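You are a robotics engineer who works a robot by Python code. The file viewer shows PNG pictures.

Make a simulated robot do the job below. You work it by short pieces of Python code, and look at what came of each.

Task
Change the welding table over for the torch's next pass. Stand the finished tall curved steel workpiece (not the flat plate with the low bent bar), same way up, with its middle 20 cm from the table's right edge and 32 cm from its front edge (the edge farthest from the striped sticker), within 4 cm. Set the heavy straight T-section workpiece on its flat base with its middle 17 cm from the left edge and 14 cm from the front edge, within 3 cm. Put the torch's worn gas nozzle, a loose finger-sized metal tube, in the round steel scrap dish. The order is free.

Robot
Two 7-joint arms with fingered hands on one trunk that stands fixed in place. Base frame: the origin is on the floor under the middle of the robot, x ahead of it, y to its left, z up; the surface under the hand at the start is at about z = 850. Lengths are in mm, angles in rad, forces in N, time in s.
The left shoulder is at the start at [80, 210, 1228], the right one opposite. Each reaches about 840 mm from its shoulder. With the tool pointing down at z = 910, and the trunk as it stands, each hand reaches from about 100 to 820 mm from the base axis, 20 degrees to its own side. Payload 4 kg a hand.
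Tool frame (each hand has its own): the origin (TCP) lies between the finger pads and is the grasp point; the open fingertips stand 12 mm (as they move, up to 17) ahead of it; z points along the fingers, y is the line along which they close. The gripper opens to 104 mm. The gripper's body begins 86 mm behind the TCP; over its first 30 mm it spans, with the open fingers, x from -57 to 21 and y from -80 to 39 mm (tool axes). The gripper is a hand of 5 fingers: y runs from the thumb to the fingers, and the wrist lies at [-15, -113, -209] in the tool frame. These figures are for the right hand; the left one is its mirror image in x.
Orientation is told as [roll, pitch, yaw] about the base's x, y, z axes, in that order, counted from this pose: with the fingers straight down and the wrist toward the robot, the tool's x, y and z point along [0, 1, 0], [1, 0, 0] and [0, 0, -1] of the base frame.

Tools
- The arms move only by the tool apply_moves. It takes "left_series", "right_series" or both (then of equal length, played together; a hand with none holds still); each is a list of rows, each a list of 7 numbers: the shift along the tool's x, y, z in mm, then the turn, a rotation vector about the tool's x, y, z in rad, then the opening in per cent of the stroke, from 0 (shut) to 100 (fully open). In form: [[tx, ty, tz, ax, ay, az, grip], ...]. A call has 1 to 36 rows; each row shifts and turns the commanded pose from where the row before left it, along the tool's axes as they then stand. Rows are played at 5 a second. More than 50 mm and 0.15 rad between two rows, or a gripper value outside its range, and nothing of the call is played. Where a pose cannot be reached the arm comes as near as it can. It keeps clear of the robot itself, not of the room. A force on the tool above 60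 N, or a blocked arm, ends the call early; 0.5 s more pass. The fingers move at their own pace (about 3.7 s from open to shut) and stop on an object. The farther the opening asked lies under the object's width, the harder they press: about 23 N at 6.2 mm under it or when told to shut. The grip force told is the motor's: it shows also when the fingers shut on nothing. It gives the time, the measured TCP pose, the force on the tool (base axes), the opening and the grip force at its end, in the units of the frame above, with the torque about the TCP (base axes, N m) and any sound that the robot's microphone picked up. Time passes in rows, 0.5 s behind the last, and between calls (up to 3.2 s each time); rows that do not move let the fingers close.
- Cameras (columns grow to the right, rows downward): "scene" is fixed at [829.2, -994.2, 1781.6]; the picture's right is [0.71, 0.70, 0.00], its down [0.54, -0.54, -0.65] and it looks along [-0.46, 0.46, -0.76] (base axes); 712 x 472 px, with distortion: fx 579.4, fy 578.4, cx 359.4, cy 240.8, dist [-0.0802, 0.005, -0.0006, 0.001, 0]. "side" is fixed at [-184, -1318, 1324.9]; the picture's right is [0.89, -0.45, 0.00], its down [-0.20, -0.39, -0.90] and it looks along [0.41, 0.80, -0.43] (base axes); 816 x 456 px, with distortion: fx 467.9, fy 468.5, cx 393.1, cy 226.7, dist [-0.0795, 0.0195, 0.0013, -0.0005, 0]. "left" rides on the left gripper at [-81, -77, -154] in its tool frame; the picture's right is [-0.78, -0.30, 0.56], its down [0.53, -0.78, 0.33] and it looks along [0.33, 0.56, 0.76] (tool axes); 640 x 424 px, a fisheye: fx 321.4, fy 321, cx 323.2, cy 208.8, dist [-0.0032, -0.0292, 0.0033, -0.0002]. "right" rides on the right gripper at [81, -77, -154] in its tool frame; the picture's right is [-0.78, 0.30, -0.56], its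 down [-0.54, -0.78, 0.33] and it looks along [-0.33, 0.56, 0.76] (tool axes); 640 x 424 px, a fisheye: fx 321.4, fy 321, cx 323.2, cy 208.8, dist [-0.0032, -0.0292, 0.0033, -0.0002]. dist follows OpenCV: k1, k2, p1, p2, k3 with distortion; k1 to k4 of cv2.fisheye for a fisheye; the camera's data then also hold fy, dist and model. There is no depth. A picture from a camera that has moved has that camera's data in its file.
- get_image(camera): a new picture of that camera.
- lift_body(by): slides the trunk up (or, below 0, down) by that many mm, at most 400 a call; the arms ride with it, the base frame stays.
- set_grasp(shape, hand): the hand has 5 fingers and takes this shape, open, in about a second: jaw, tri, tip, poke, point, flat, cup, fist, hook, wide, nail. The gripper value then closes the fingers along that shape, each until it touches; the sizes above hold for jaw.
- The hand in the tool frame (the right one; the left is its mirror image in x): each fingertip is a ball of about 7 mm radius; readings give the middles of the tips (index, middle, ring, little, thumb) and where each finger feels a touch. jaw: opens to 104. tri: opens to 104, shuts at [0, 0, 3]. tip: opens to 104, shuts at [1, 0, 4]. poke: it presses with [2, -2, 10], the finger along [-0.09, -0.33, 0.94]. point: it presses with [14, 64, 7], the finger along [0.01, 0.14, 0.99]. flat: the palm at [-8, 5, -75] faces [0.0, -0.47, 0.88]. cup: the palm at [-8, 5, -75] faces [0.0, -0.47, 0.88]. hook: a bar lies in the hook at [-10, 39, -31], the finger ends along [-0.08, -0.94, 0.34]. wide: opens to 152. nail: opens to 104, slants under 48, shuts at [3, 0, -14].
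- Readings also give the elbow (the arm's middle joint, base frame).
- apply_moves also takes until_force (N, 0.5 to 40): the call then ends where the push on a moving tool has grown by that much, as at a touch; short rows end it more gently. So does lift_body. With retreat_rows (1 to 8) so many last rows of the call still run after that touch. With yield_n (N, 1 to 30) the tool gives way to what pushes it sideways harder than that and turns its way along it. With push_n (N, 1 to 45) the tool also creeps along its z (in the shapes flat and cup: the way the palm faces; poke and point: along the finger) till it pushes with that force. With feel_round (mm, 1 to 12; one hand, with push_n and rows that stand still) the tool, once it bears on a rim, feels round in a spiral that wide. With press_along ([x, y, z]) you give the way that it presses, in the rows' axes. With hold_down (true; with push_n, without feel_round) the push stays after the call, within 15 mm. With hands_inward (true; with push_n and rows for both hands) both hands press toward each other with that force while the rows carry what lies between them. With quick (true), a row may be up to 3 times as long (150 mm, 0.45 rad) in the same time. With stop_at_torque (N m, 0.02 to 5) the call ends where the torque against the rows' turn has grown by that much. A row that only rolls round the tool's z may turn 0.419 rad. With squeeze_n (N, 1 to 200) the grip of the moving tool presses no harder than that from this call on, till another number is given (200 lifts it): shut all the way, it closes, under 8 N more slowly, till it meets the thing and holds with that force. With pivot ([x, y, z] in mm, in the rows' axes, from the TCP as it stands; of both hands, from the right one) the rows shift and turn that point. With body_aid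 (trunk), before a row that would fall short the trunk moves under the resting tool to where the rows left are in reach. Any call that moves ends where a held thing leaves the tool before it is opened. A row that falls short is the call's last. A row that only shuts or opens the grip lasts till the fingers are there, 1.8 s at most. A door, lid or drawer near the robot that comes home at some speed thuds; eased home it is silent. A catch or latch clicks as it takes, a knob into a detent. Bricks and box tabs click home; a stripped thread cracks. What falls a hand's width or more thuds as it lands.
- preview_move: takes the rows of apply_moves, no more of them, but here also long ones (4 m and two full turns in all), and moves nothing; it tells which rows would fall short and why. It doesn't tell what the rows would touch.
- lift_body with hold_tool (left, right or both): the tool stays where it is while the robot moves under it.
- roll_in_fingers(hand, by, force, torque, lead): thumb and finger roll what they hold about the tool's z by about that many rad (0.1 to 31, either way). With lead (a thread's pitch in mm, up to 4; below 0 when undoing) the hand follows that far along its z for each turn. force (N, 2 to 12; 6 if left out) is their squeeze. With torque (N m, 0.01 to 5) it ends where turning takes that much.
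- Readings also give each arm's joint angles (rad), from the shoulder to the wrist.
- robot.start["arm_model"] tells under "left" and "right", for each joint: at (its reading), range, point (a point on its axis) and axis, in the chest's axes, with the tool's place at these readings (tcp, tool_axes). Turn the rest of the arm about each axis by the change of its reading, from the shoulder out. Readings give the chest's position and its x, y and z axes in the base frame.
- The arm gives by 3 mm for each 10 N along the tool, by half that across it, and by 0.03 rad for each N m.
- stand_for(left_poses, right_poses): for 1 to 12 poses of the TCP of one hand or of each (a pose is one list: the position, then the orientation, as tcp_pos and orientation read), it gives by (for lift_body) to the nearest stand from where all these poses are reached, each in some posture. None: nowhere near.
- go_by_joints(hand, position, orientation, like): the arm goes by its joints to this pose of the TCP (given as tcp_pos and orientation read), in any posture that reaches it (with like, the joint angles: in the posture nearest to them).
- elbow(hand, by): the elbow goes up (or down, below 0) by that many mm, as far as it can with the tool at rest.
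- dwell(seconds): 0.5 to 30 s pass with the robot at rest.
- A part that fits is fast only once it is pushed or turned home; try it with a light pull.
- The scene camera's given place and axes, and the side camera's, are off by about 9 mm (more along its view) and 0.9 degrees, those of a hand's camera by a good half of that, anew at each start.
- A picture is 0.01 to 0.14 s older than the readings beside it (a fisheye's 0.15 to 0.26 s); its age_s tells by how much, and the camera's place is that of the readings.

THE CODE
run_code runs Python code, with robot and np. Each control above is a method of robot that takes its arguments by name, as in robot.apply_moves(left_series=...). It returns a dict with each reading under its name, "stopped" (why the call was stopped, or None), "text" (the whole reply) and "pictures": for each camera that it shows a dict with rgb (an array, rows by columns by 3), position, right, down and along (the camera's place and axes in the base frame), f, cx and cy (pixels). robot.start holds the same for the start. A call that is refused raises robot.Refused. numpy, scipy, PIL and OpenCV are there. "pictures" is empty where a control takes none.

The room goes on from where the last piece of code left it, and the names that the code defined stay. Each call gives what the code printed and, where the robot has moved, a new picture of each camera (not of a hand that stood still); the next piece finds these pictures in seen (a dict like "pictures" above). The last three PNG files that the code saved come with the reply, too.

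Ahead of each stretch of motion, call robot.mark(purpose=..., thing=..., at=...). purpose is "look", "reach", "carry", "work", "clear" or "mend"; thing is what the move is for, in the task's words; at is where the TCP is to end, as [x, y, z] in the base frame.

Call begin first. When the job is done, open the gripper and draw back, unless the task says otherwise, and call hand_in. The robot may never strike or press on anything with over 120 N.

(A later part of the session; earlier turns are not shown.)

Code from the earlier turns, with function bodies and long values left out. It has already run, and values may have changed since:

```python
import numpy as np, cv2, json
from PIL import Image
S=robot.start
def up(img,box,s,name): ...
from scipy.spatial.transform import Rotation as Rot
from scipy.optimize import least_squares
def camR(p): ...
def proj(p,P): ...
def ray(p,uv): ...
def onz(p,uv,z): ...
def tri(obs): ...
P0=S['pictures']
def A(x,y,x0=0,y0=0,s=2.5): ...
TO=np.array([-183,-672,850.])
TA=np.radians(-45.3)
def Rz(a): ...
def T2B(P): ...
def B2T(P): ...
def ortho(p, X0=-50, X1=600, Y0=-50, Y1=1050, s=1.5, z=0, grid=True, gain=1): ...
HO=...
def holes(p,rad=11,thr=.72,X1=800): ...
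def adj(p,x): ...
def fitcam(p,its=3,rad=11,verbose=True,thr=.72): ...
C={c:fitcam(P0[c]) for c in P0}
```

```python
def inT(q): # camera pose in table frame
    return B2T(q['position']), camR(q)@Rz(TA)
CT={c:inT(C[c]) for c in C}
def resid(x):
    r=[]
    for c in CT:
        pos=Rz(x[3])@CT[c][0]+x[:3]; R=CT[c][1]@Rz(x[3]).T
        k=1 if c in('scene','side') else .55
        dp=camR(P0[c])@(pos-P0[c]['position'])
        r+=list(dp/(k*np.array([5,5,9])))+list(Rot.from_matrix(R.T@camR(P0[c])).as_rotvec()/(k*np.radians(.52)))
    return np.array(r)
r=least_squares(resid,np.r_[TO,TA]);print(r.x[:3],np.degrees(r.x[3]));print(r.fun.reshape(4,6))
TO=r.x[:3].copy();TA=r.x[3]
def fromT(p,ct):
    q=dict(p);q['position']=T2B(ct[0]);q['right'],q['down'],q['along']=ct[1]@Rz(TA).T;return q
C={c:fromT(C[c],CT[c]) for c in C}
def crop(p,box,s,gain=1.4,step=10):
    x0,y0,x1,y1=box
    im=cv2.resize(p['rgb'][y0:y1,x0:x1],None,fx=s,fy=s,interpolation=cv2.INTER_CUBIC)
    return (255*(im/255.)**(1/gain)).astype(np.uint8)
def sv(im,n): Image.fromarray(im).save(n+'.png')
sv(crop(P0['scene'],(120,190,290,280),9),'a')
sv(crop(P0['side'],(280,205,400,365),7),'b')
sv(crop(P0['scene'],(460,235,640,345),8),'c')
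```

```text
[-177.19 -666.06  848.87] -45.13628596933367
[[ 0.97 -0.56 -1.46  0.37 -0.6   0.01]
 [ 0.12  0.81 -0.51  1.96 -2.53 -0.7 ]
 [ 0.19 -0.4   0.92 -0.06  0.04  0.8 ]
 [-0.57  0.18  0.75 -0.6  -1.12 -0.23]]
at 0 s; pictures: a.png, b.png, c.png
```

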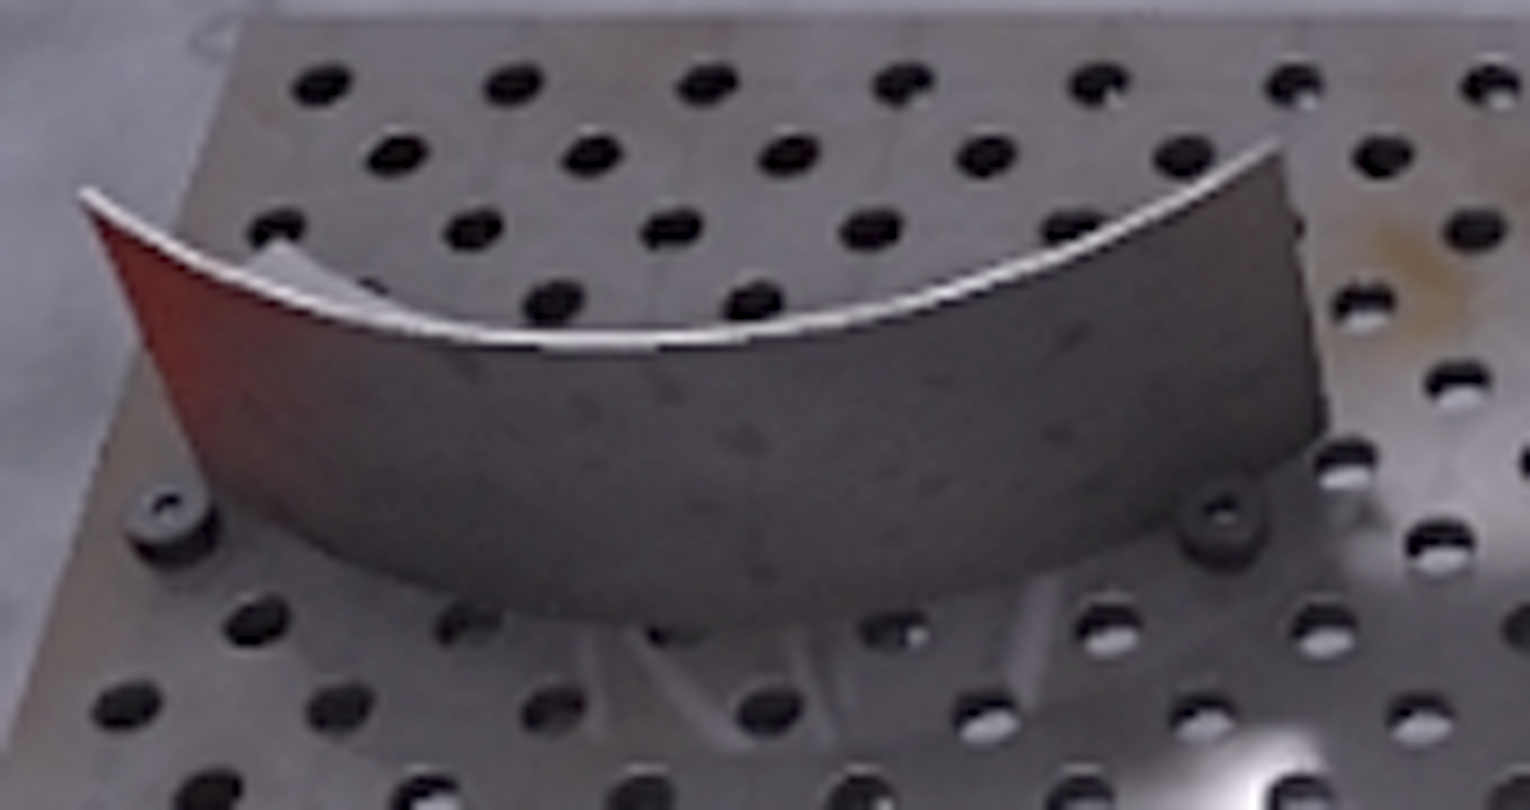

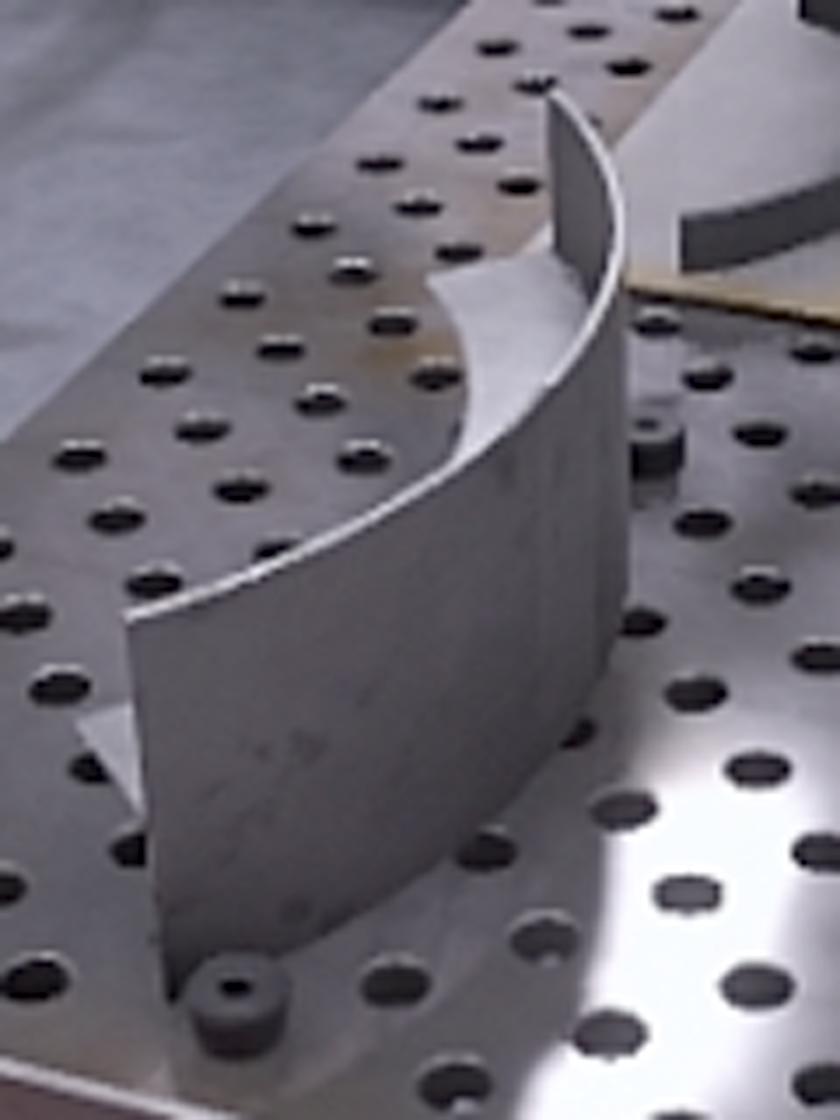

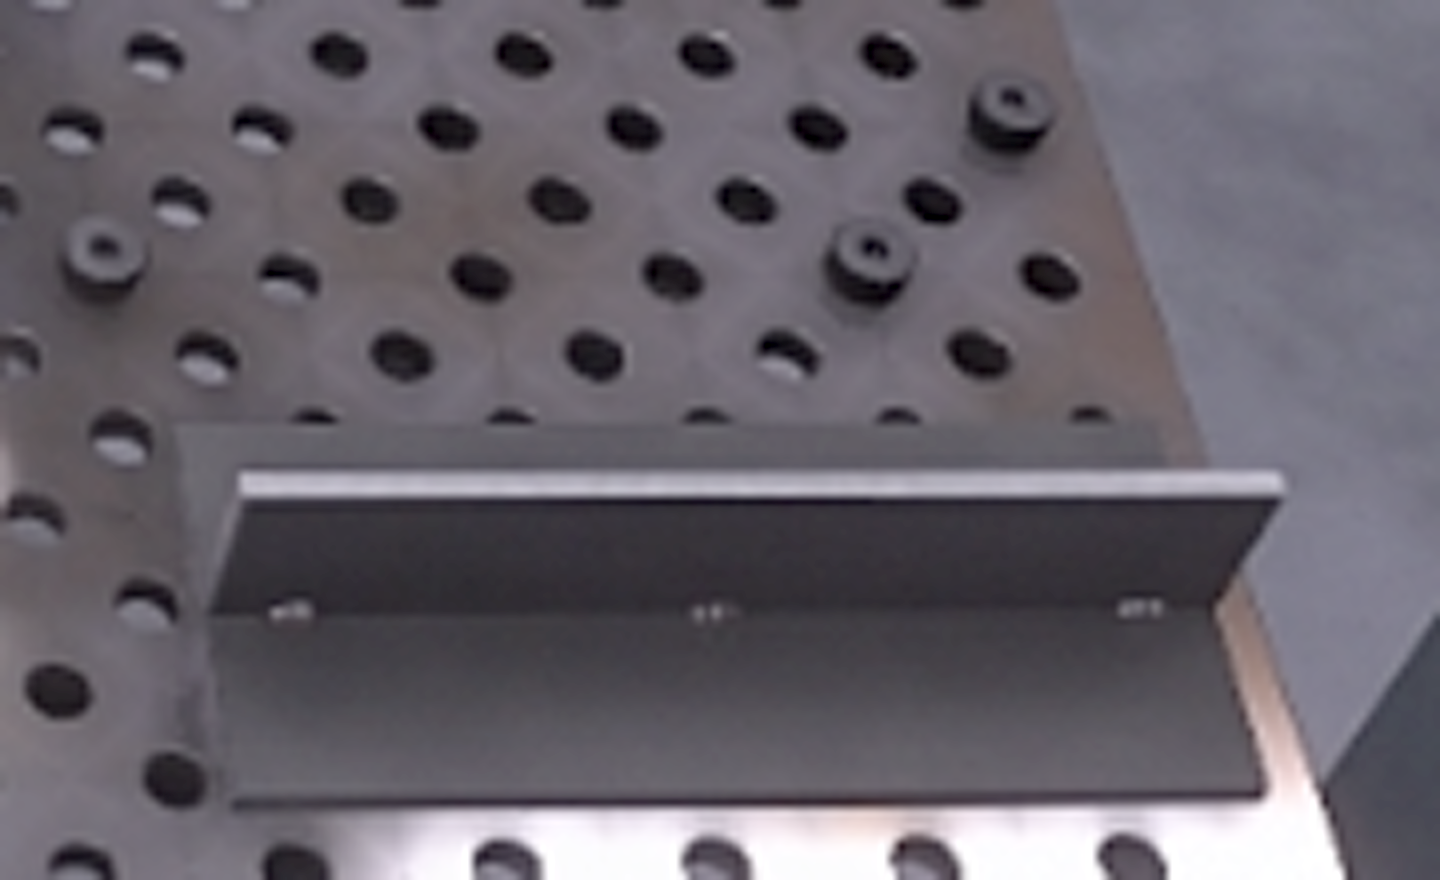

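```python
def tT(n,obs):
    X,e=tri(obs);print(n,B2T(X),e);return B2T(X)
a=lambda x,y:(C['scene'],A(x,y,120,190,9)); b=lambda x,y:(C['side'],A(x,y,280,205,7)); c_=lambda x,y:(C['scene'],A(x,y,460,235,8))
e1=tT('top R',[a(84,192),b(128,617)]); e2=tT('top L',[a(1279,146),b(549,91)])
tT('rib R',[a(281,240),b(77,721)])
print('bottom',B2T(onz(*a(1330,440),TO[2])),B2T(onz(*b(170,1002),TO[2])))
zt=(e1[2]+e2[2])/2
arc=np.array([B2T(onz(*a(x,y),TO[2]+zt))[0] for x,y in [(84,192),(200,264),(300,302),(450,332),(600,341),(750,331),(900,302),(1050,255),(1170,203),(1279,146)]]);print(arc)
r=least_squares(lambda x:np.hypot(arc[:,0]-x[0],arc[:,1]-x[1])-x[2],[0,150,200]);print(r.x,r.fun)
for z in (3,5,40,50):print('ribL',z,B2T(onz(*b(427,279),TO[2]+z)),B2T(onz(*b(553,252),TO[2]+z)))
rr=lambda x,y:(C['right'],A(x,y)); sd=lambda x,y:(C['side'],A(x,y,150,120))
tT('web R',[c_(241,484),rr(632,358),(C['left'],np.array([576.5,120]))])
tT('web L',[c_(1283,484),rr(555,97),(C['left'],np.array([415.5,106]))])
for z in (0,8): print(z,[B2T(onz(*c_(x,y),TO[2]+z))[0] for x,y in [(172,423),(1152,423),(1268,790),(232,797)]])
sv(crop(P0['scene'],(325,265,375,325),14),'a')
sv(crop(P0['side'],(435,195,485,255),14),'b')
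sv(crop(P0['right'],(255,285,315,335),14),'c')
```

```text
top R [156.22  27.47 100.39] [array([ 0. , -0.2]), array([0.2, 0.2])]
top L [140.2  295.84  99.31] [array([ 0. , -0.4]), array([0.3, 0.3])]
rib R [125.75  52.22  51.2 ] [array([ 0. , -0.1]), array([0.1, 0.1])]
bottom [[143.28 296.22   0.  ]] [[156.05  29.21   0.  ]]
[[156.3   27.31  99.85]
 [178.16  59.33  99.85]
 [189.44  84.56  99.85]
 [198.18 119.98  99.85]
 [200.71 153.7   99.85]
 [197.7  186.23  99.85]
 [189.1  217.88  99.85]
 [175.07 249.    99.85]
 [159.32 273.65  99.85]
 [141.76 296.05  99.85]]
[ -1.28 152.28 201.81] [-0.69  0.28  0.58  0.25  0.19  0.04 -0.45 -0.68 -0.51  0.99]
ribL 3 [[ 74.93 351.11   3.  ]] [[104.63 380.66   3.  ]]
ribL 5 [[ 76.54 347.65   5.  ]] [[106.12 377.08   5.  ]]
ribL 40 [[104.72 287.14  40.  ]] [[132.09 314.36  40.  ]]
ribL 50 [[112.78 269.86  50.  ]] [[139.51 296.45  50.  ]]
web R [330.46 736.26  58.54] [array([-0.1, -0.2]), array([0.6, 0.1]), array([-0.3,  0.5])]
web L [331.14 985.75  57.65] [array([-0.2,  0. ]), array([-0.2,  0.2]), array([-0.4, -0.4])]
0 [array([271.29, 738.09,   0.  ]), array([271.88, 989.82,   0.  ]), array([380.26, 989.12,   0.  ]), array([380.19, 737.75,   0.  ])]
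8 [array([277.03, 735.96,   8.  ]), array([277.61, 985.56,   8.  ]), array([385.08, 984.87,   8.  ]), array([385.  , 735.62,   8.  ])]
at 0 s; pictures: a.png, b.png, c.png
```

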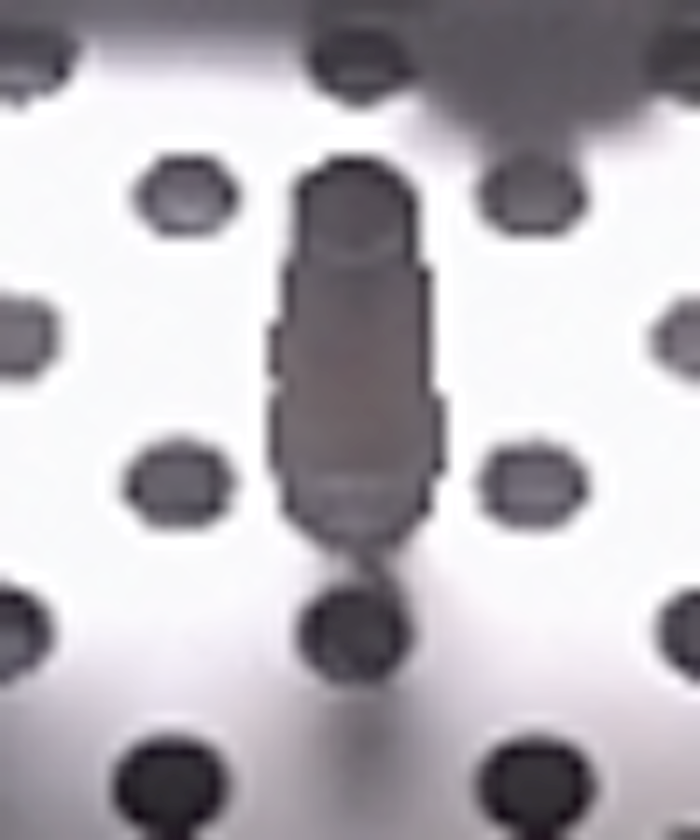

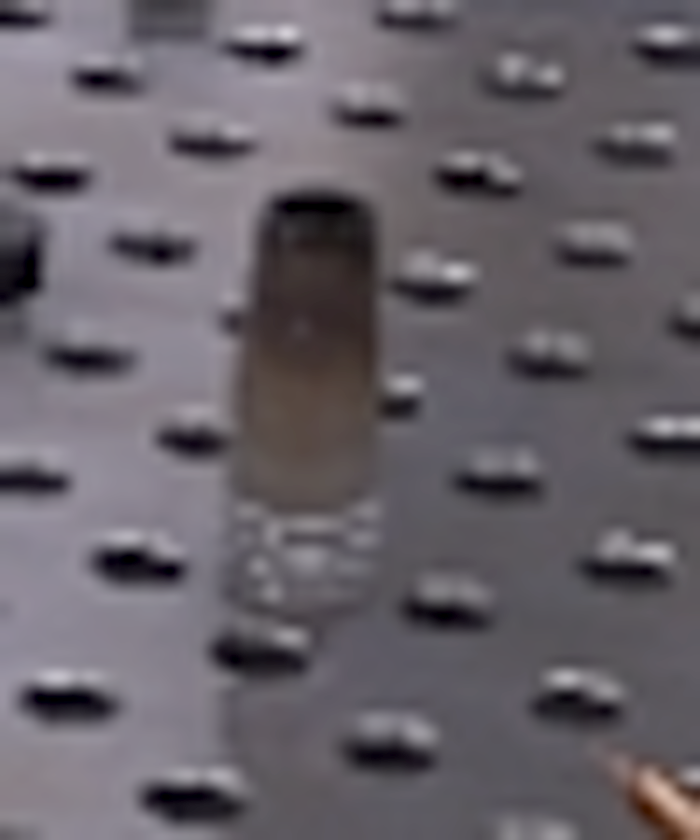

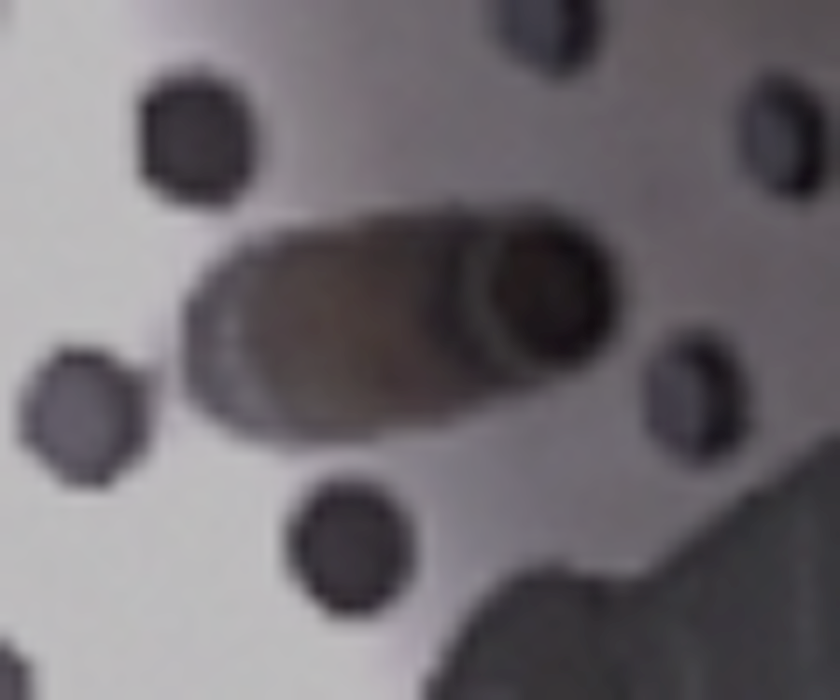

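```python
a=lambda x,y:(C['scene'],A(x,y,325,265,14)); b=lambda x,y:(C['side'],A(x,y,435,195,14)); c_=lambda x,y:(C['right'],A(x,y,255,285,14))
tT('noz top',[a(355,207),b(318,208),c_(545,292)])
tT('noz bot',[a(357,487),b(303,595),c_(285,340)])
sc=lambda x,y:(C['scene'],A(x,y,0,150))
tT('torch tip',[sc(741,430),sd(826,326),rr(853,877)])
tT('torch bend',[sc(603,525),sd(903,398),rr(958,930)])
tT('torch collar',[sc(522,662),sd(1078,462),rr(1068,908)])
tT('dish ctr',[sc(978,538),rr(833,607)])
for z in (35,40,45):
    print(z,[B2T(onz(*sc(x,y),TO[2]+z))[0] for x,y in [(875,520),(1090,520),(981,428),(981,617)]],[B2T(onz(*sd(x,y),TO[2]+z))[0] for x,y in [(866,232),(1029,255),(940,209),(955,281)]])
def draw(p,pts,im,box,s,col=(0,255,0),closed=False):
    uv=(proj(p,T2B(pts))-box[:2]+.5)*s-.5
    cv2.polylines(im,[np.round(uv*16).astype(np.int32)],closed,col,1,cv2.LINE_AA,4)
def circ(x,y,z,r,a0=0,a1=2*np.pi,n=40):
    t=np.linspace(a0,a1,n);return np.c_[x+r*np.cos(t),y+r*np.sin(t),np.full(n,z)]
for c,box,s,n in (('scene',(310,260,460,410),7,'a'),('side',(430,180,590,270),8,'b'),('right',(250,170,400,330),7,'c')):
    im=crop(C[c],box,s)
    for cc in (circ(300,476,0,12.5),circ(300,476,68,9),circ(448,553,40,75),circ(448,553,2,62)): draw(C[c],cc,im,box,s)
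    sv(im,n)
```

```text
noz top [299.86 475.3   66.34] [array([ 0. , -0.3]), array([0. , 0.2]), array([ 0.2, -0.1])]
noz bot [301.62 475.03   0.3 ] [array([-0.1,  0.4]), array([-0.2, -0.3]), array([-0.1,  0.1])]
torch tip [370.01 373.12  30.43] [array([-1.5, -0.9]), array([0.8, 0.1]), array([-1. , -1.3])]
torch bend [442.93 285.44  25.24] [array([ 2.2, -3.1]), array([2.8, 2.3]), array([0.5, 1. ])]
torch collar [556.36 241.17  30.21] [array([-0.5,  0.7]), array([-0.3, -0.6]), array([-0.3,  0.1])]
dish ctr [451.19 548.73  12.34] [array([-0.5,  0. ]), array([-0.2, -0.5])]
35 [array([449.17, 476.  ,  35.  ]), array([449.14, 627.75,  35.  ]), array([372.53, 553.55,  35.  ]), array([522.87, 548.03,  35.  ])] [array([377.29, 561.75,  35.  ]), array([524.57, 560.56,  35.  ]), array([440.07, 643.59,  35.  ]), array([462.86, 482.56,  35.  ])]
40 [array([451.92, 476.06,  40.  ]), array([451.88, 626.97,  40.  ]), array([375.7 , 553.19,  40.  ]), array([525.21, 547.69,  40.  ])] [array([378.15, 550.07,  40.  ]), array([523.75, 548.89,  40.  ]), array([440.22, 630.97,  40.  ]), array([462.75, 471.78,  40.  ])]
45 [array([454.66, 476.12,  45.  ]), array([454.63, 626.2 ,  45.  ]), array([378.87, 552.82,  45.  ]), array([527.55, 547.36,  45.  ])] [array([379.01, 538.38,  45.  ]), array([522.93, 537.22,  45.  ]), array([440.36, 618.35,  45.  ]), array([462.63, 461.  ,  45.  ])]
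at 0 s; pictures: a.png, b.png, c.png
```

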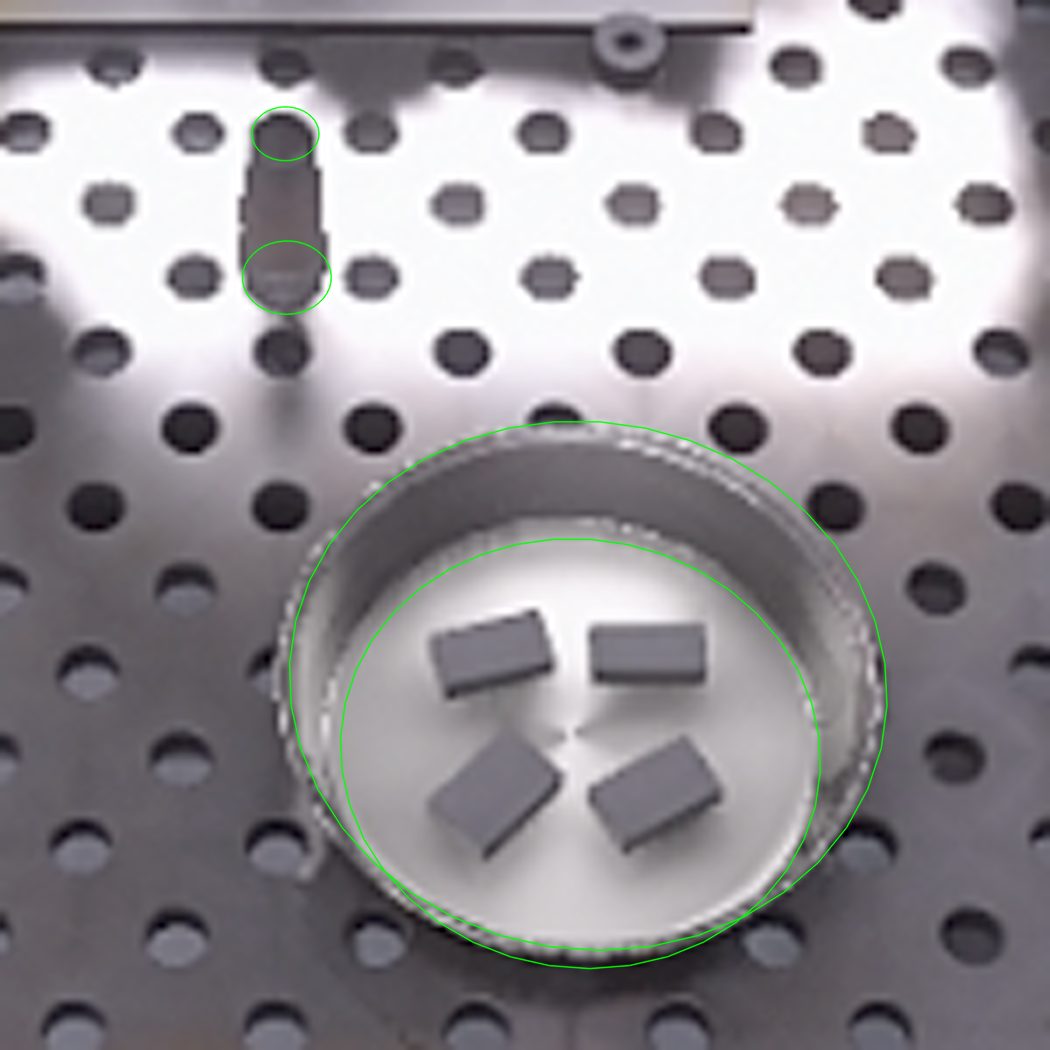

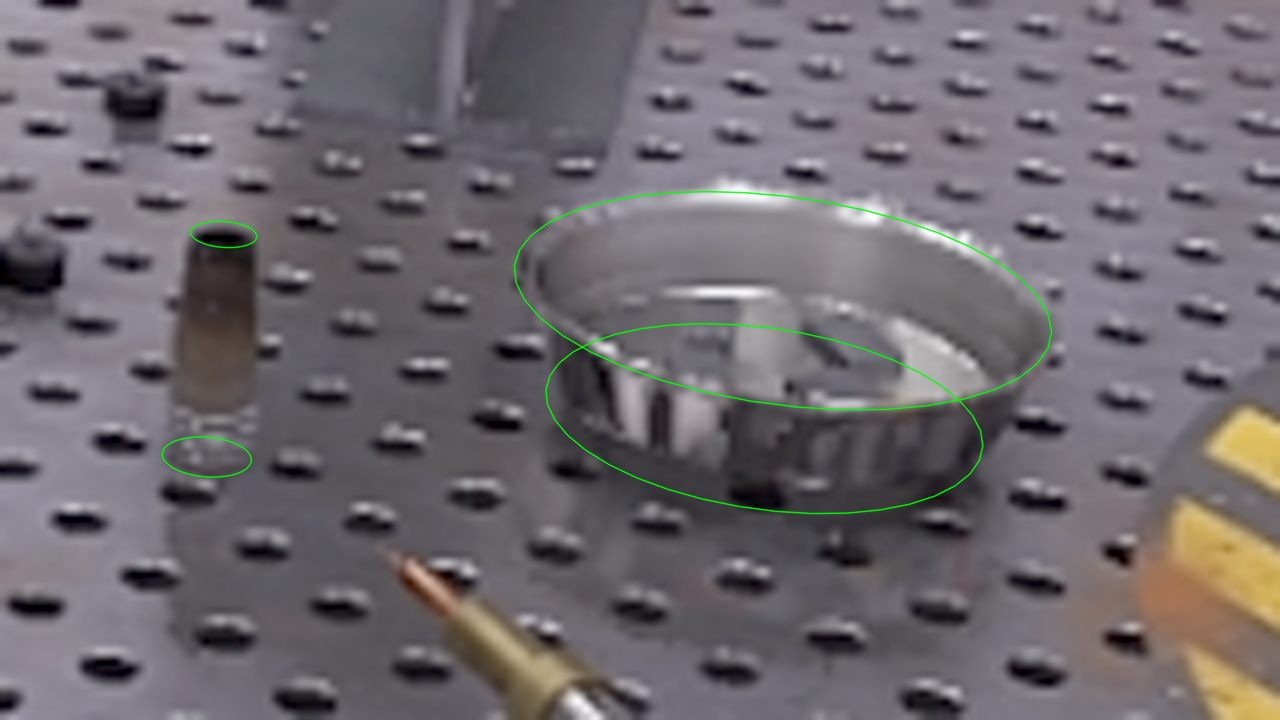

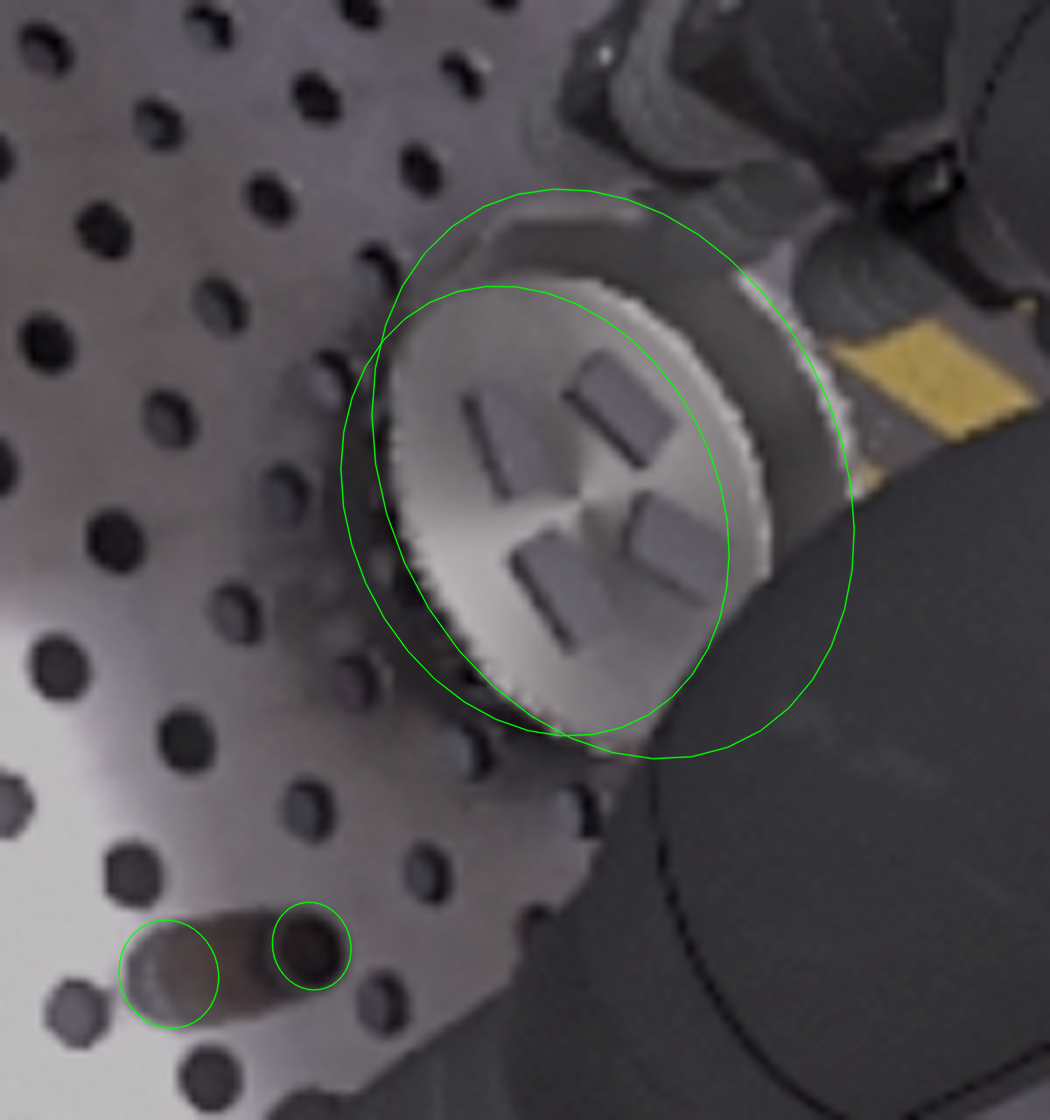

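```python
sv(crop(P0['scene'],(440,0,640,140),7,1.7),'a')
sv(crop(P0['side'],(330,0,480,110),9,1.7),'b')
sv(crop(P0['left'],(0,130,400,424),4,1.7),'c')
R0=np.array([[0,1,0],[1,0,0],[0,0,-1.]]).T
def ori2R(o): return Rot.from_euler('xyz',o).as_matrix()@R0
def R2ori(R): return Rot.from_matrix(R@R0.T).as_euler('xyz')
AM=S['arm_model']
def fk(h,q,chest=np.array(S['chest position'])):
    m=AM[h];R=np.eye(3);t=np.zeros(3);pts=[]
    for i in range(7):
        p=np.array(m['point'][i]);ax=np.array(m['axis'][i]);ax=ax/np.linalg.norm(ax)
        pts.append(R@p+t)
        Ri=Rot.from_rotvec(ax*(q[i]-m['at'][i])).as_matrix()
        t=t+R@(p-Ri@p);R=R@Ri
    CA=np.array(S['chest axes']).T
    return CA@(R@np.array(m['tcp'])+t)+chest,CA@R@np.array(m['tool_axes']).T,np.array(pts)@CA.T+chest
print(fk('right',S['right_joint angles']))
def ik(h,P,R,q0,dz=0,w=.5):
    lo,hi=np.array(AM[h]['range']).T;ch=np.array(S['chest position'])+[0,0,dz]
    def f(q):
        p,r,_=fk(h,q,ch);return np.r_[p-P,300*Rot.from_matrix(r@R.T).as_rotvec(),w*(q-q0)]
    r=least_squares(f,np.clip(q0,lo+.011,hi-.011),bounds=(lo+.01,hi-.01))
    return r.x,np.linalg.norm(r.fun[:3]),np.linalg.norm(r.fun[3:6])/300,fk(h,r.x,ch)[2][3]
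q0=np.array(S['right_joint angles'])
for n,P in (('T',(331,861,30)),('Tg',(140,830,30)),('C',(200,164,72)),('Cg',(345,202,72)),('N',(300,475,45)),('D',(450,550,62))):
    for pitch in (0,-.25):
        o=[0,pitch,TA]
        print(n,pitch,T2B(P),ik('right',T2B(P),ori2R(o),q0),robot.stand_for(right_poses=[list(map(float,T2B(P)))+list(map(float,o))])['text'])
```

```text
(array([ 321.73, -438.68, 1162.85]), array([[-0.,  1.,  0.],
       [ 1.,  0.,  0.],
       [ 0.,  0., -1.]]), array([[  80.37, -210.13, 1297.62],
       [  80.44, -210.09, 1227.62],
       [  80.95, -294.31, 1195.81],
       [  72.42, -484.69, 1105.45],
       [ 113.46, -461.46, 1191.36],
       [ 207.96, -453.63, 1372.03],
       [ 250.2 , -453.65, 1316.08]]))
T 0 [ 666.57 -293.3   878.87] (array([ 0.47,  1.04, -1.11,  0.95,  0.29, -1.33,  1.2 ]), np.float64(0.0027139251616496566), np.float64(7.076104395985491e-06), array([ 299.65, -340.56, 1068.64])) by: -100.0
T -0.25 [ 666.57 -293.3   878.87] (array([ 0.5 ,  0.95, -1.21,  1.08, -0.01, -1.32,  1.39]), np.float64(0.0027166470491952885), np.float64(9.273415766779875e-06), array([ 282.05, -340.41, 1046.72])) by: -100.0
Tg 0 [ 509.87 -179.79  878.87] (array([ 0.57,  0.74, -1.29,  1.64,  0.06, -1.8 ,  1.47]), np.float64(0.0019427153892698113), np.float64(8.542005396065734e-06), array([ 236.58, -332.61, 1001.85])) by: 0.0
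Tg -0.25 [ 509.87 -179.79  878.87] (array([ 0.56,  0.71, -1.47,  1.66, -0.19, -1.82,  1.59]), np.float64(0.0021300170591834564), np.float64(1.0013416885098147e-05), array([ 234.06, -329.75,  998.61])) by: 0.0
C 0 [  80.14 -692.12  920.87] (array([ 1.86,  0.65, -0.1 ,  1.4 ,  0.58, -1.62, -0.81]), np.float64(0.001489551078720223), np.float64(2.4868498614275665e-06), array([  31.84, -367.51,  976.12])) by: 0.0
C -0.25 [  80.14 -692.12  920.87] (array([ 1.86,  0.52,  0.05,  1.46,  0.76, -1.51, -0.97]), np.float64(0.001536132878690579), np.float64(3.556242846713969e-06), array([  44.18, -336.3 ,  957.15])) by: 0.0
Cg 0 [ 209.36 -768.09  920.87] (array([ 1.84,  0.95, -0.73,  1.05,  0.85, -1.22, -0.43]), np.float64(0.0016288062109617609), np.float64(1.3305465740353763e-06), array([   4.95, -434.18, 1041.92])) by: -100.0
Cg -0.25 [ 209.36 -768.09  920.87] (array([ 1.86,  0.74, -0.52,  1.2 ,  0.85, -1.09, -0.62]), np.float64(0.0014279508725810943), np.float64(3.242058029071122e-06), array([  17.37, -388.96,  994.32])) by: 0.0
N 0 [ 371.11 -543.62  893.87] (array([ 1.66,  0.5 , -0.96,  1.75,  0.31, -1.38,  0.21]), np.float64(0.001644275152348934), np.float64(7.061396726327615e-06), array([  52.63, -341.11,  958.44])) by: 0.0
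N -0.25 [ 371.11 -543.62  893.87] (array([ 1.56,  0.16, -0.68,  1.87,  0.16, -1.09, -0.06]), np.float64(0.0021006828063824343), np.float64(9.663495329749311e-06), array([  68.06, -241.75,  928.89])) by: 0.0
D 0 [ 530.09 -597.03  910.87] (array([ 1.17,  0.98, -0.94,  1.1 ,  0.47, -1.17,  0.47]), np.float64(0.0017733831242896126), np.float64(4.147272226994717e-06), array([ 160.26, -439.58, 1050.58])) by: -100.0
D -0.25 [ 530.09 -597.03  910.87] (array([ 1.23,  0.76, -0.89,  1.3 ,  0.18, -0.99,  0.51]), np.float64(0.0018673967470721445), np.float64(8.172518506835399e-06), array([ 131.27, -401.94, 1001.8 ])) by: 0.0
at 0 s; pictures: scene, side, a.png, b.png, c.png
```

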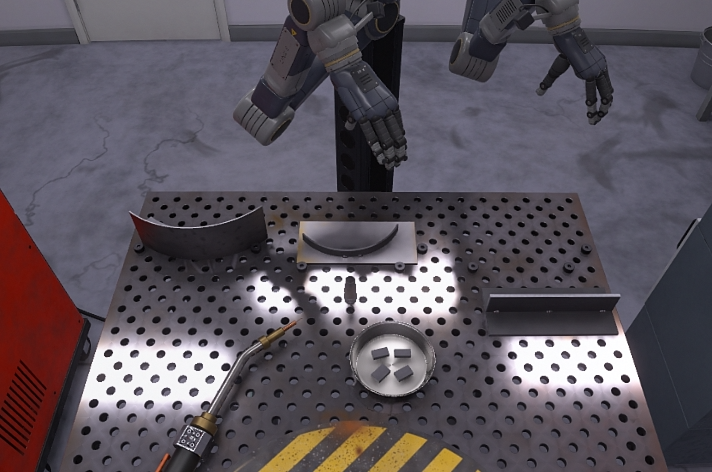

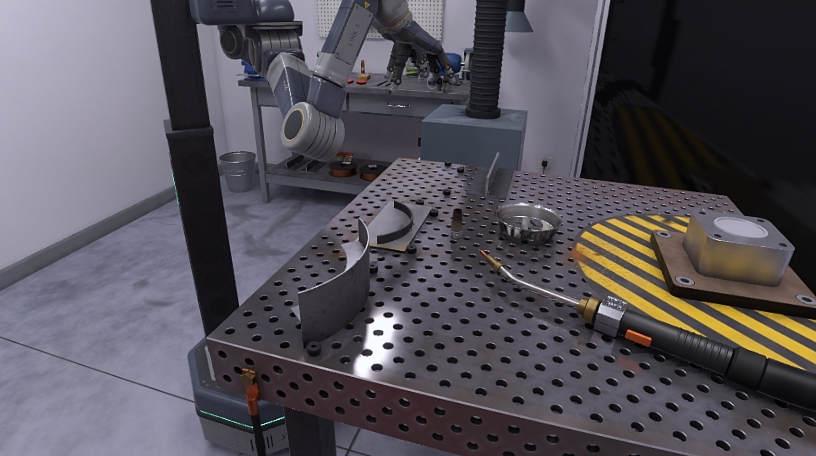

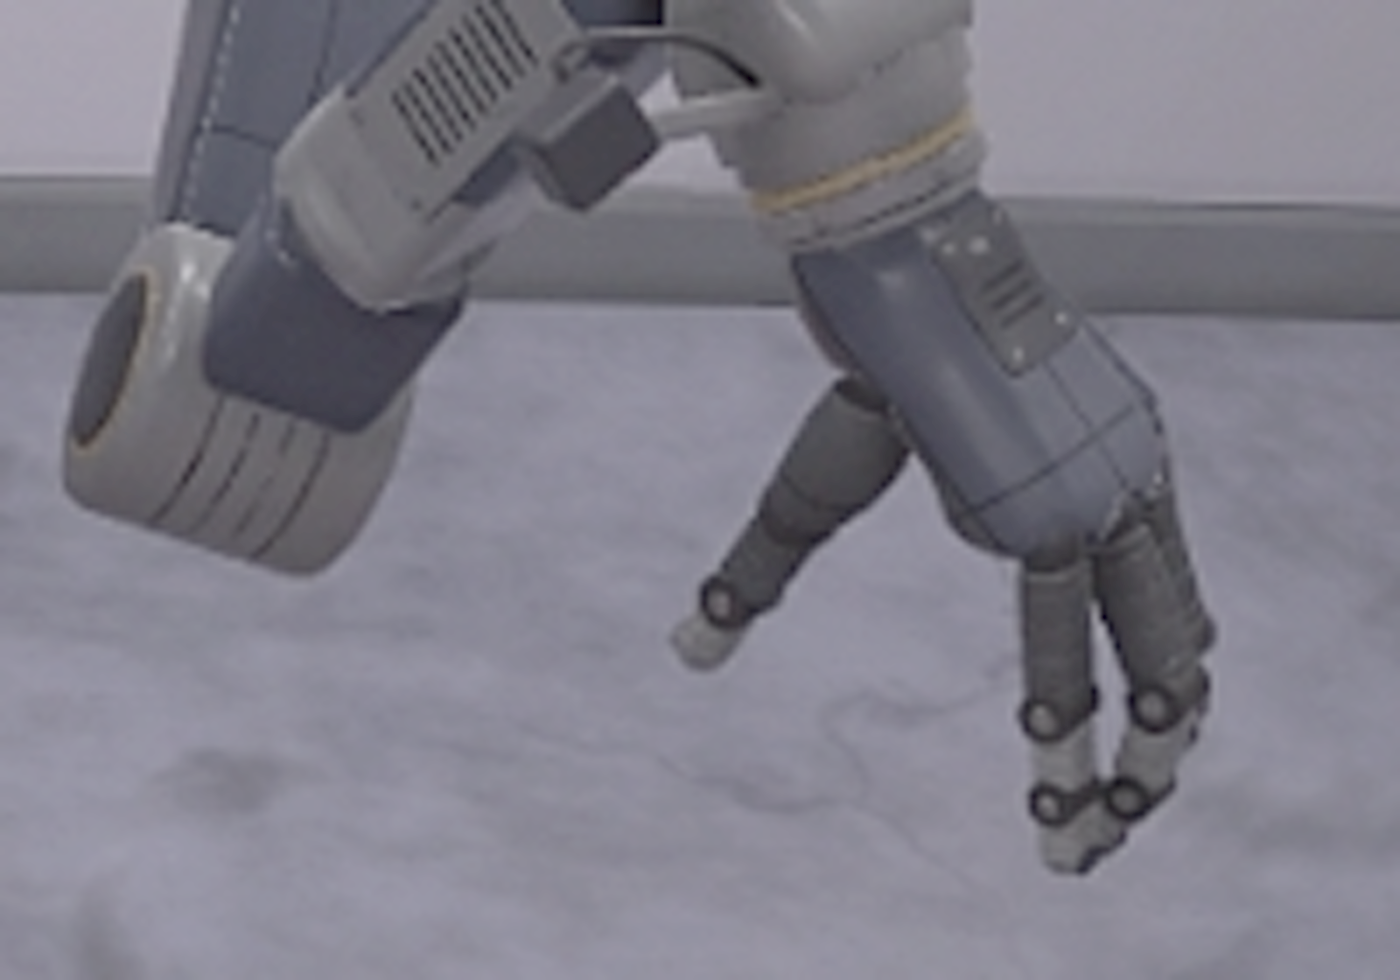

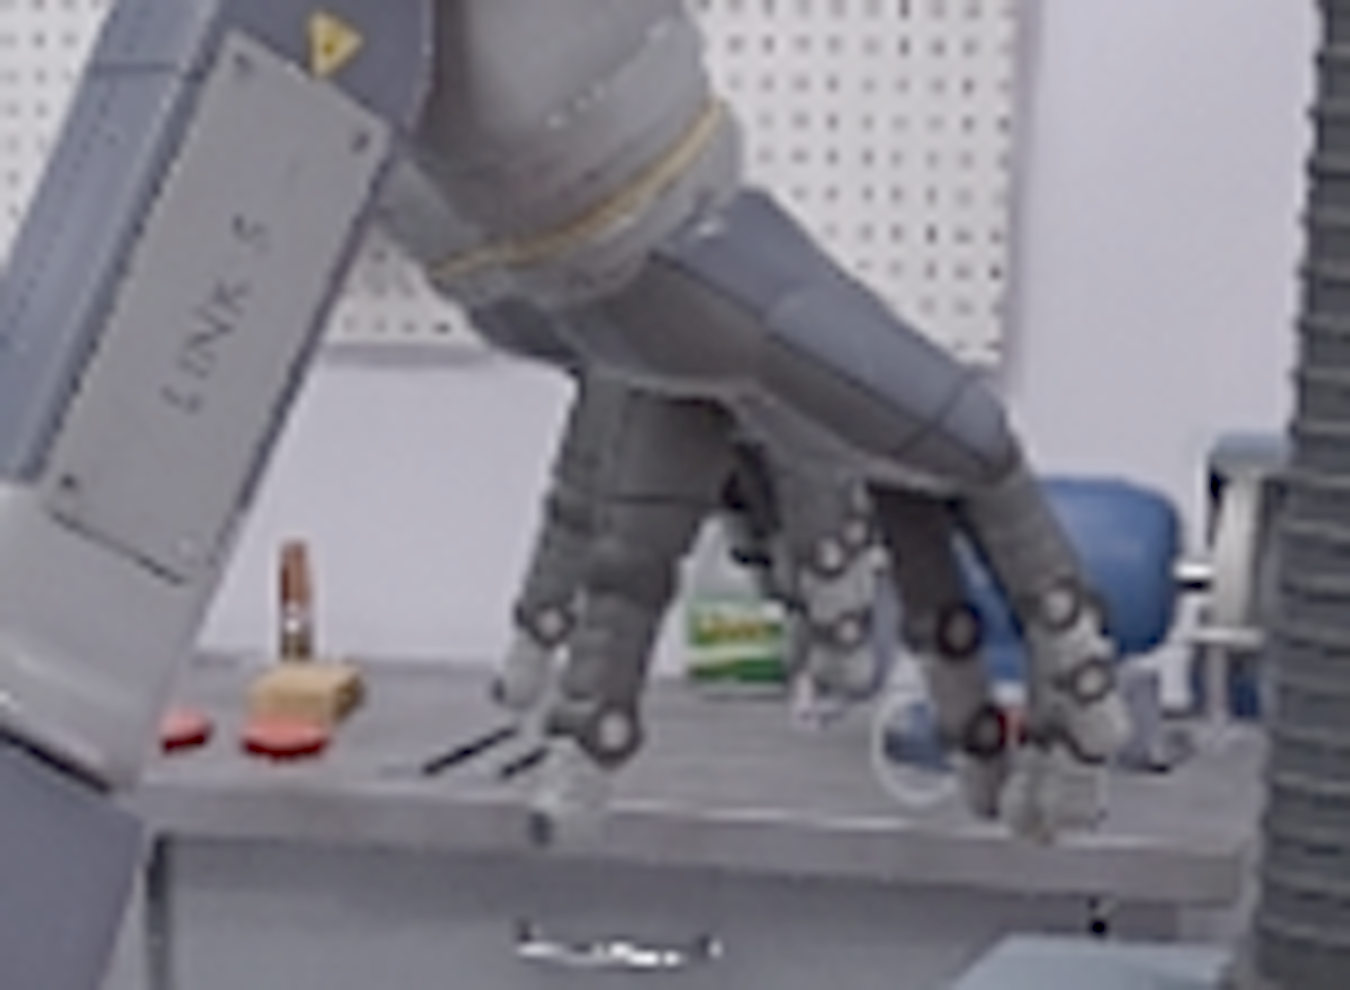

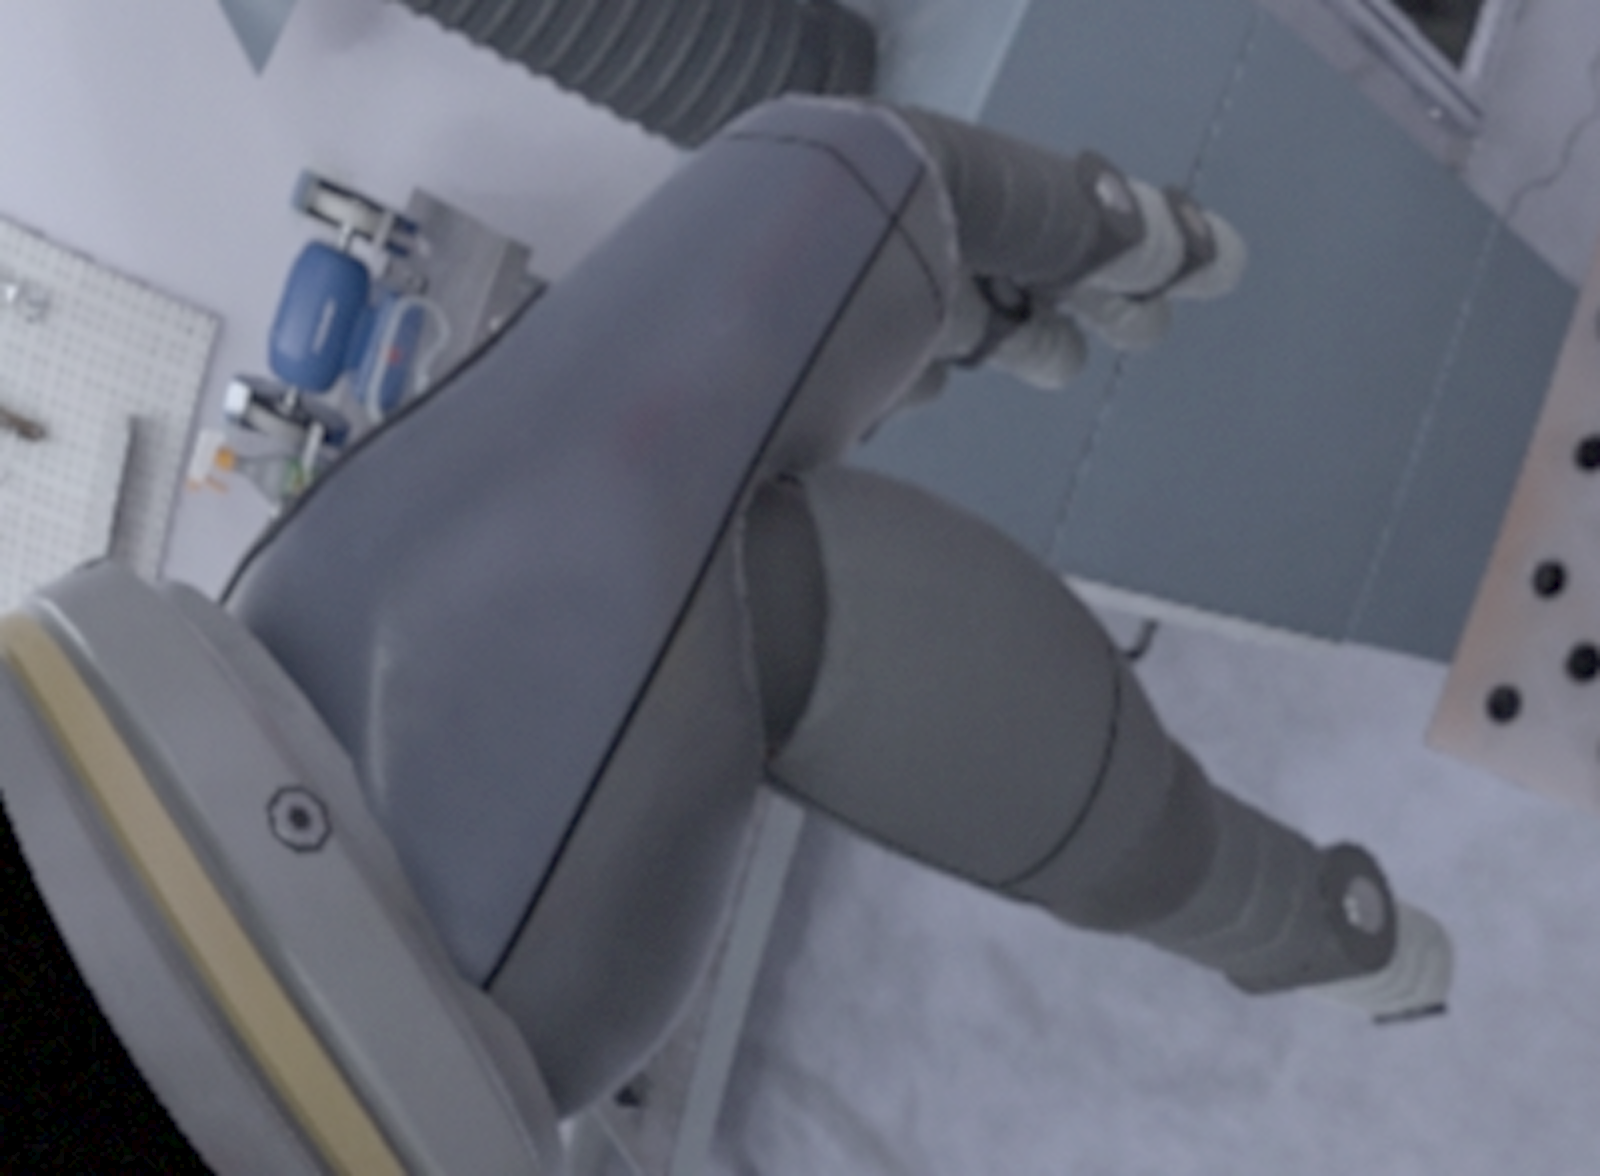

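```python
from scipy.spatial.transform import Slerp
from scipy.interpolate import PchipInterpolator
last=dict(S)
def pose(h,r=None):
    r=r or last; return np.array(r[h+'_tcp_pos'],float),ori2R(r[h+'_orientation'])
def W(P,pitch=0,yaw=0,roll=0): return (T2B(P),ori2R([roll,pitch,TA+yaw]))
def rows_from(ps,gs):
    out=[]
    for (p0,r0),(p1,r1),g in zip(ps[:-1],ps[1:],gs):
        out.append([float(v) for v in np.r_[r0.T@(p1-p0),Rot.from_matrix(r0.T@r1).as_rotvec(),g]])
    return out
def path(wps,v=35,w=.1,n=None,ease=.3):
    P=np.array([p for p,_ in wps]);Rs=Rot.from_matrix([r for _,r in wps])
    d=np.maximum(np.linalg.norm(np.diff(P,axis=0),axis=1)/v,(Rs[:-1].inv()*Rs[1:]).magnitude()/w)+1e-6
    s=np.r_[0,np.cumsum(d)]
    n=n or max(2,int(np.ceil(s[-1]/(1-ease))))
    t=(np.arange(n)+.5)/n; vel=np.minimum(1,np.minimum(t,1-t)/max(ease,1e-6)); u=np.r_[0,np.cumsum(vel)]/vel.sum()*s[-1];u=np.clip(u,0,s[-1])
    pi=PchipInterpolator(s,B2T(P)); ri=PchipInterpolator(s,(Rs*Rs[0].inv()).as_rotvec())
    return [(T2B(pi(x)),(Rot.from_rotvec(ri(x))*Rs[0]).as_matrix()) for x in u]
def mk(h,wps,g,g0=None,start=None,**k):
    ps=path([start or pose(h)]+wps,**k);n=len(ps)-1
    gs=[g]*n if g0 is None else list(np.interp(np.arange(1,n+1),[0,max(1,n-3)],[g0,g]))
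    return rows_from(ps,gs)
def show(r,h='right'):
    global last
    last={**last,**r}
    p,R=pose(h);o=np.array(last[h+'_orientation'])-[0,0,TA]
    print('t',r['time'],'stopped',r['stopped'],'| T-frame tcp',B2T(p),'ori',o.round(3).tolist(),'F',np.array(last[h+'_wrist_force'])@Rz(TA),'M',np.array(last[h+'_torque'])@Rz(TA),'elbow',B2T(last[h+'_elbow']))
    print(r['text'])
cy=np.radians(3.3)
route=[W((200,164,140),.2,cy),W((200,164,70),.2,cy),W((200,164,115),.2,cy),W((348,201,115),.2,cy),W((348,201,70),.2,cy),W((348,201,140),.2,cy),W((300,475,140)),W((300,475,45)),W((300,475,110)),W((450,550,110)),W((450,550,60)),W((450,550,120)),W((331,861,100)),W((331,861,30))]
print(robot.preview_move(right_series=rows_from([pose('right')]+route,[50]*len(route)))['text'])
q=q0
for p,R in route:
    q,e,er,el=ik('right',p,R,q);print(B2T(p),q,round(e,1),B2T(el))
```

```text
right hand would fall short: row 1, 2 (row 1: joint 1, 6 at its end (1 is at the shoulder); short by 242.0 mm and 0.471 rad; another posture of the arm reaches the last pose; with body_aid the robot looks for a place from which the rows are in reach)
right fingertips at the last pose, as now bent (base frame): [[711.0, -329.0, 876.0], [699.0, -342.0, 875.0], [687.0, -354.0, 879.0], [675.0, -363.0, 898.0], [624.0, -251.0, 877.0]]
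[200. 164. 140.] [ 1.86  0.9  -0.24  1.31  0.58 -1.86 -0.68] 0.0 [-38.14 305.56 178.12]
[200. 164.  70.] [ 1.86  0.77 -0.25  1.28  0.53 -1.71 -0.76] 0.0 [-52.33 331.38 149.46]
[200. 164. 115.] [ 1.85  0.85 -0.23  1.3   0.55 -1.81 -0.72] 0.0 [-41.95 316.17 166.31]
[348. 201. 115.] [ 1.55  1.09 -0.27  0.84  0.5  -1.54 -0.57] 0.0 [ 41.22 322.29 224.1 ]
[348. 201.  70.] [ 1.55  1.03 -0.27  0.81  0.5  -1.44 -0.6 ] 0.0 [ 33.52 329.86 207.38]
[348. 201. 140.] [ 1.55  1.14 -0.26  0.85  0.51 -1.59 -0.55] 0.0 [ 46.09 318.1  235.33]
[300. 475. 140.] [ 1.25  0.6  -0.42  1.84  0.26 -1.73  0.09] 0.0 [ -6.73 427.32 121.22]
[300. 475.  45.] [ 1.29  0.36 -0.45  1.75  0.17 -1.43  0.01] 0.0 [-66.62 453.16  92.08]
[300. 475. 110.] [ 1.26  0.52 -0.43  1.82  0.22 -1.64  0.06] 0.0 [-27.21 436.35 109.07]
[450. 550. 110.] [ 0.95  0.91 -0.42  1.15  0.2  -1.36  0.24] 0.0 [ 80.4  459.72 180.83]
[450. 550.  60.] [ 0.95  0.84 -0.44  1.1   0.18 -1.24  0.24] 0.0 [ 64.56 461.55 164.02]
[450. 550. 120.] [ 0.95  0.93 -0.42  1.15  0.21 -1.38  0.24] 0.0 [ 83.82 459.5  184.79]
[331. 861. 100.] [ 0.3   0.98 -0.57  1.04 -0.04 -1.52  0.93] 0.0 [ 75.23 606.09 197.01]
[331. 861.  30.] [ 0.3   0.88 -0.6   0.95 -0.08 -1.36  0.99] 0.0 [ 59.42 598.22 175.85]
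at 0 s; pictures: scene, side
```

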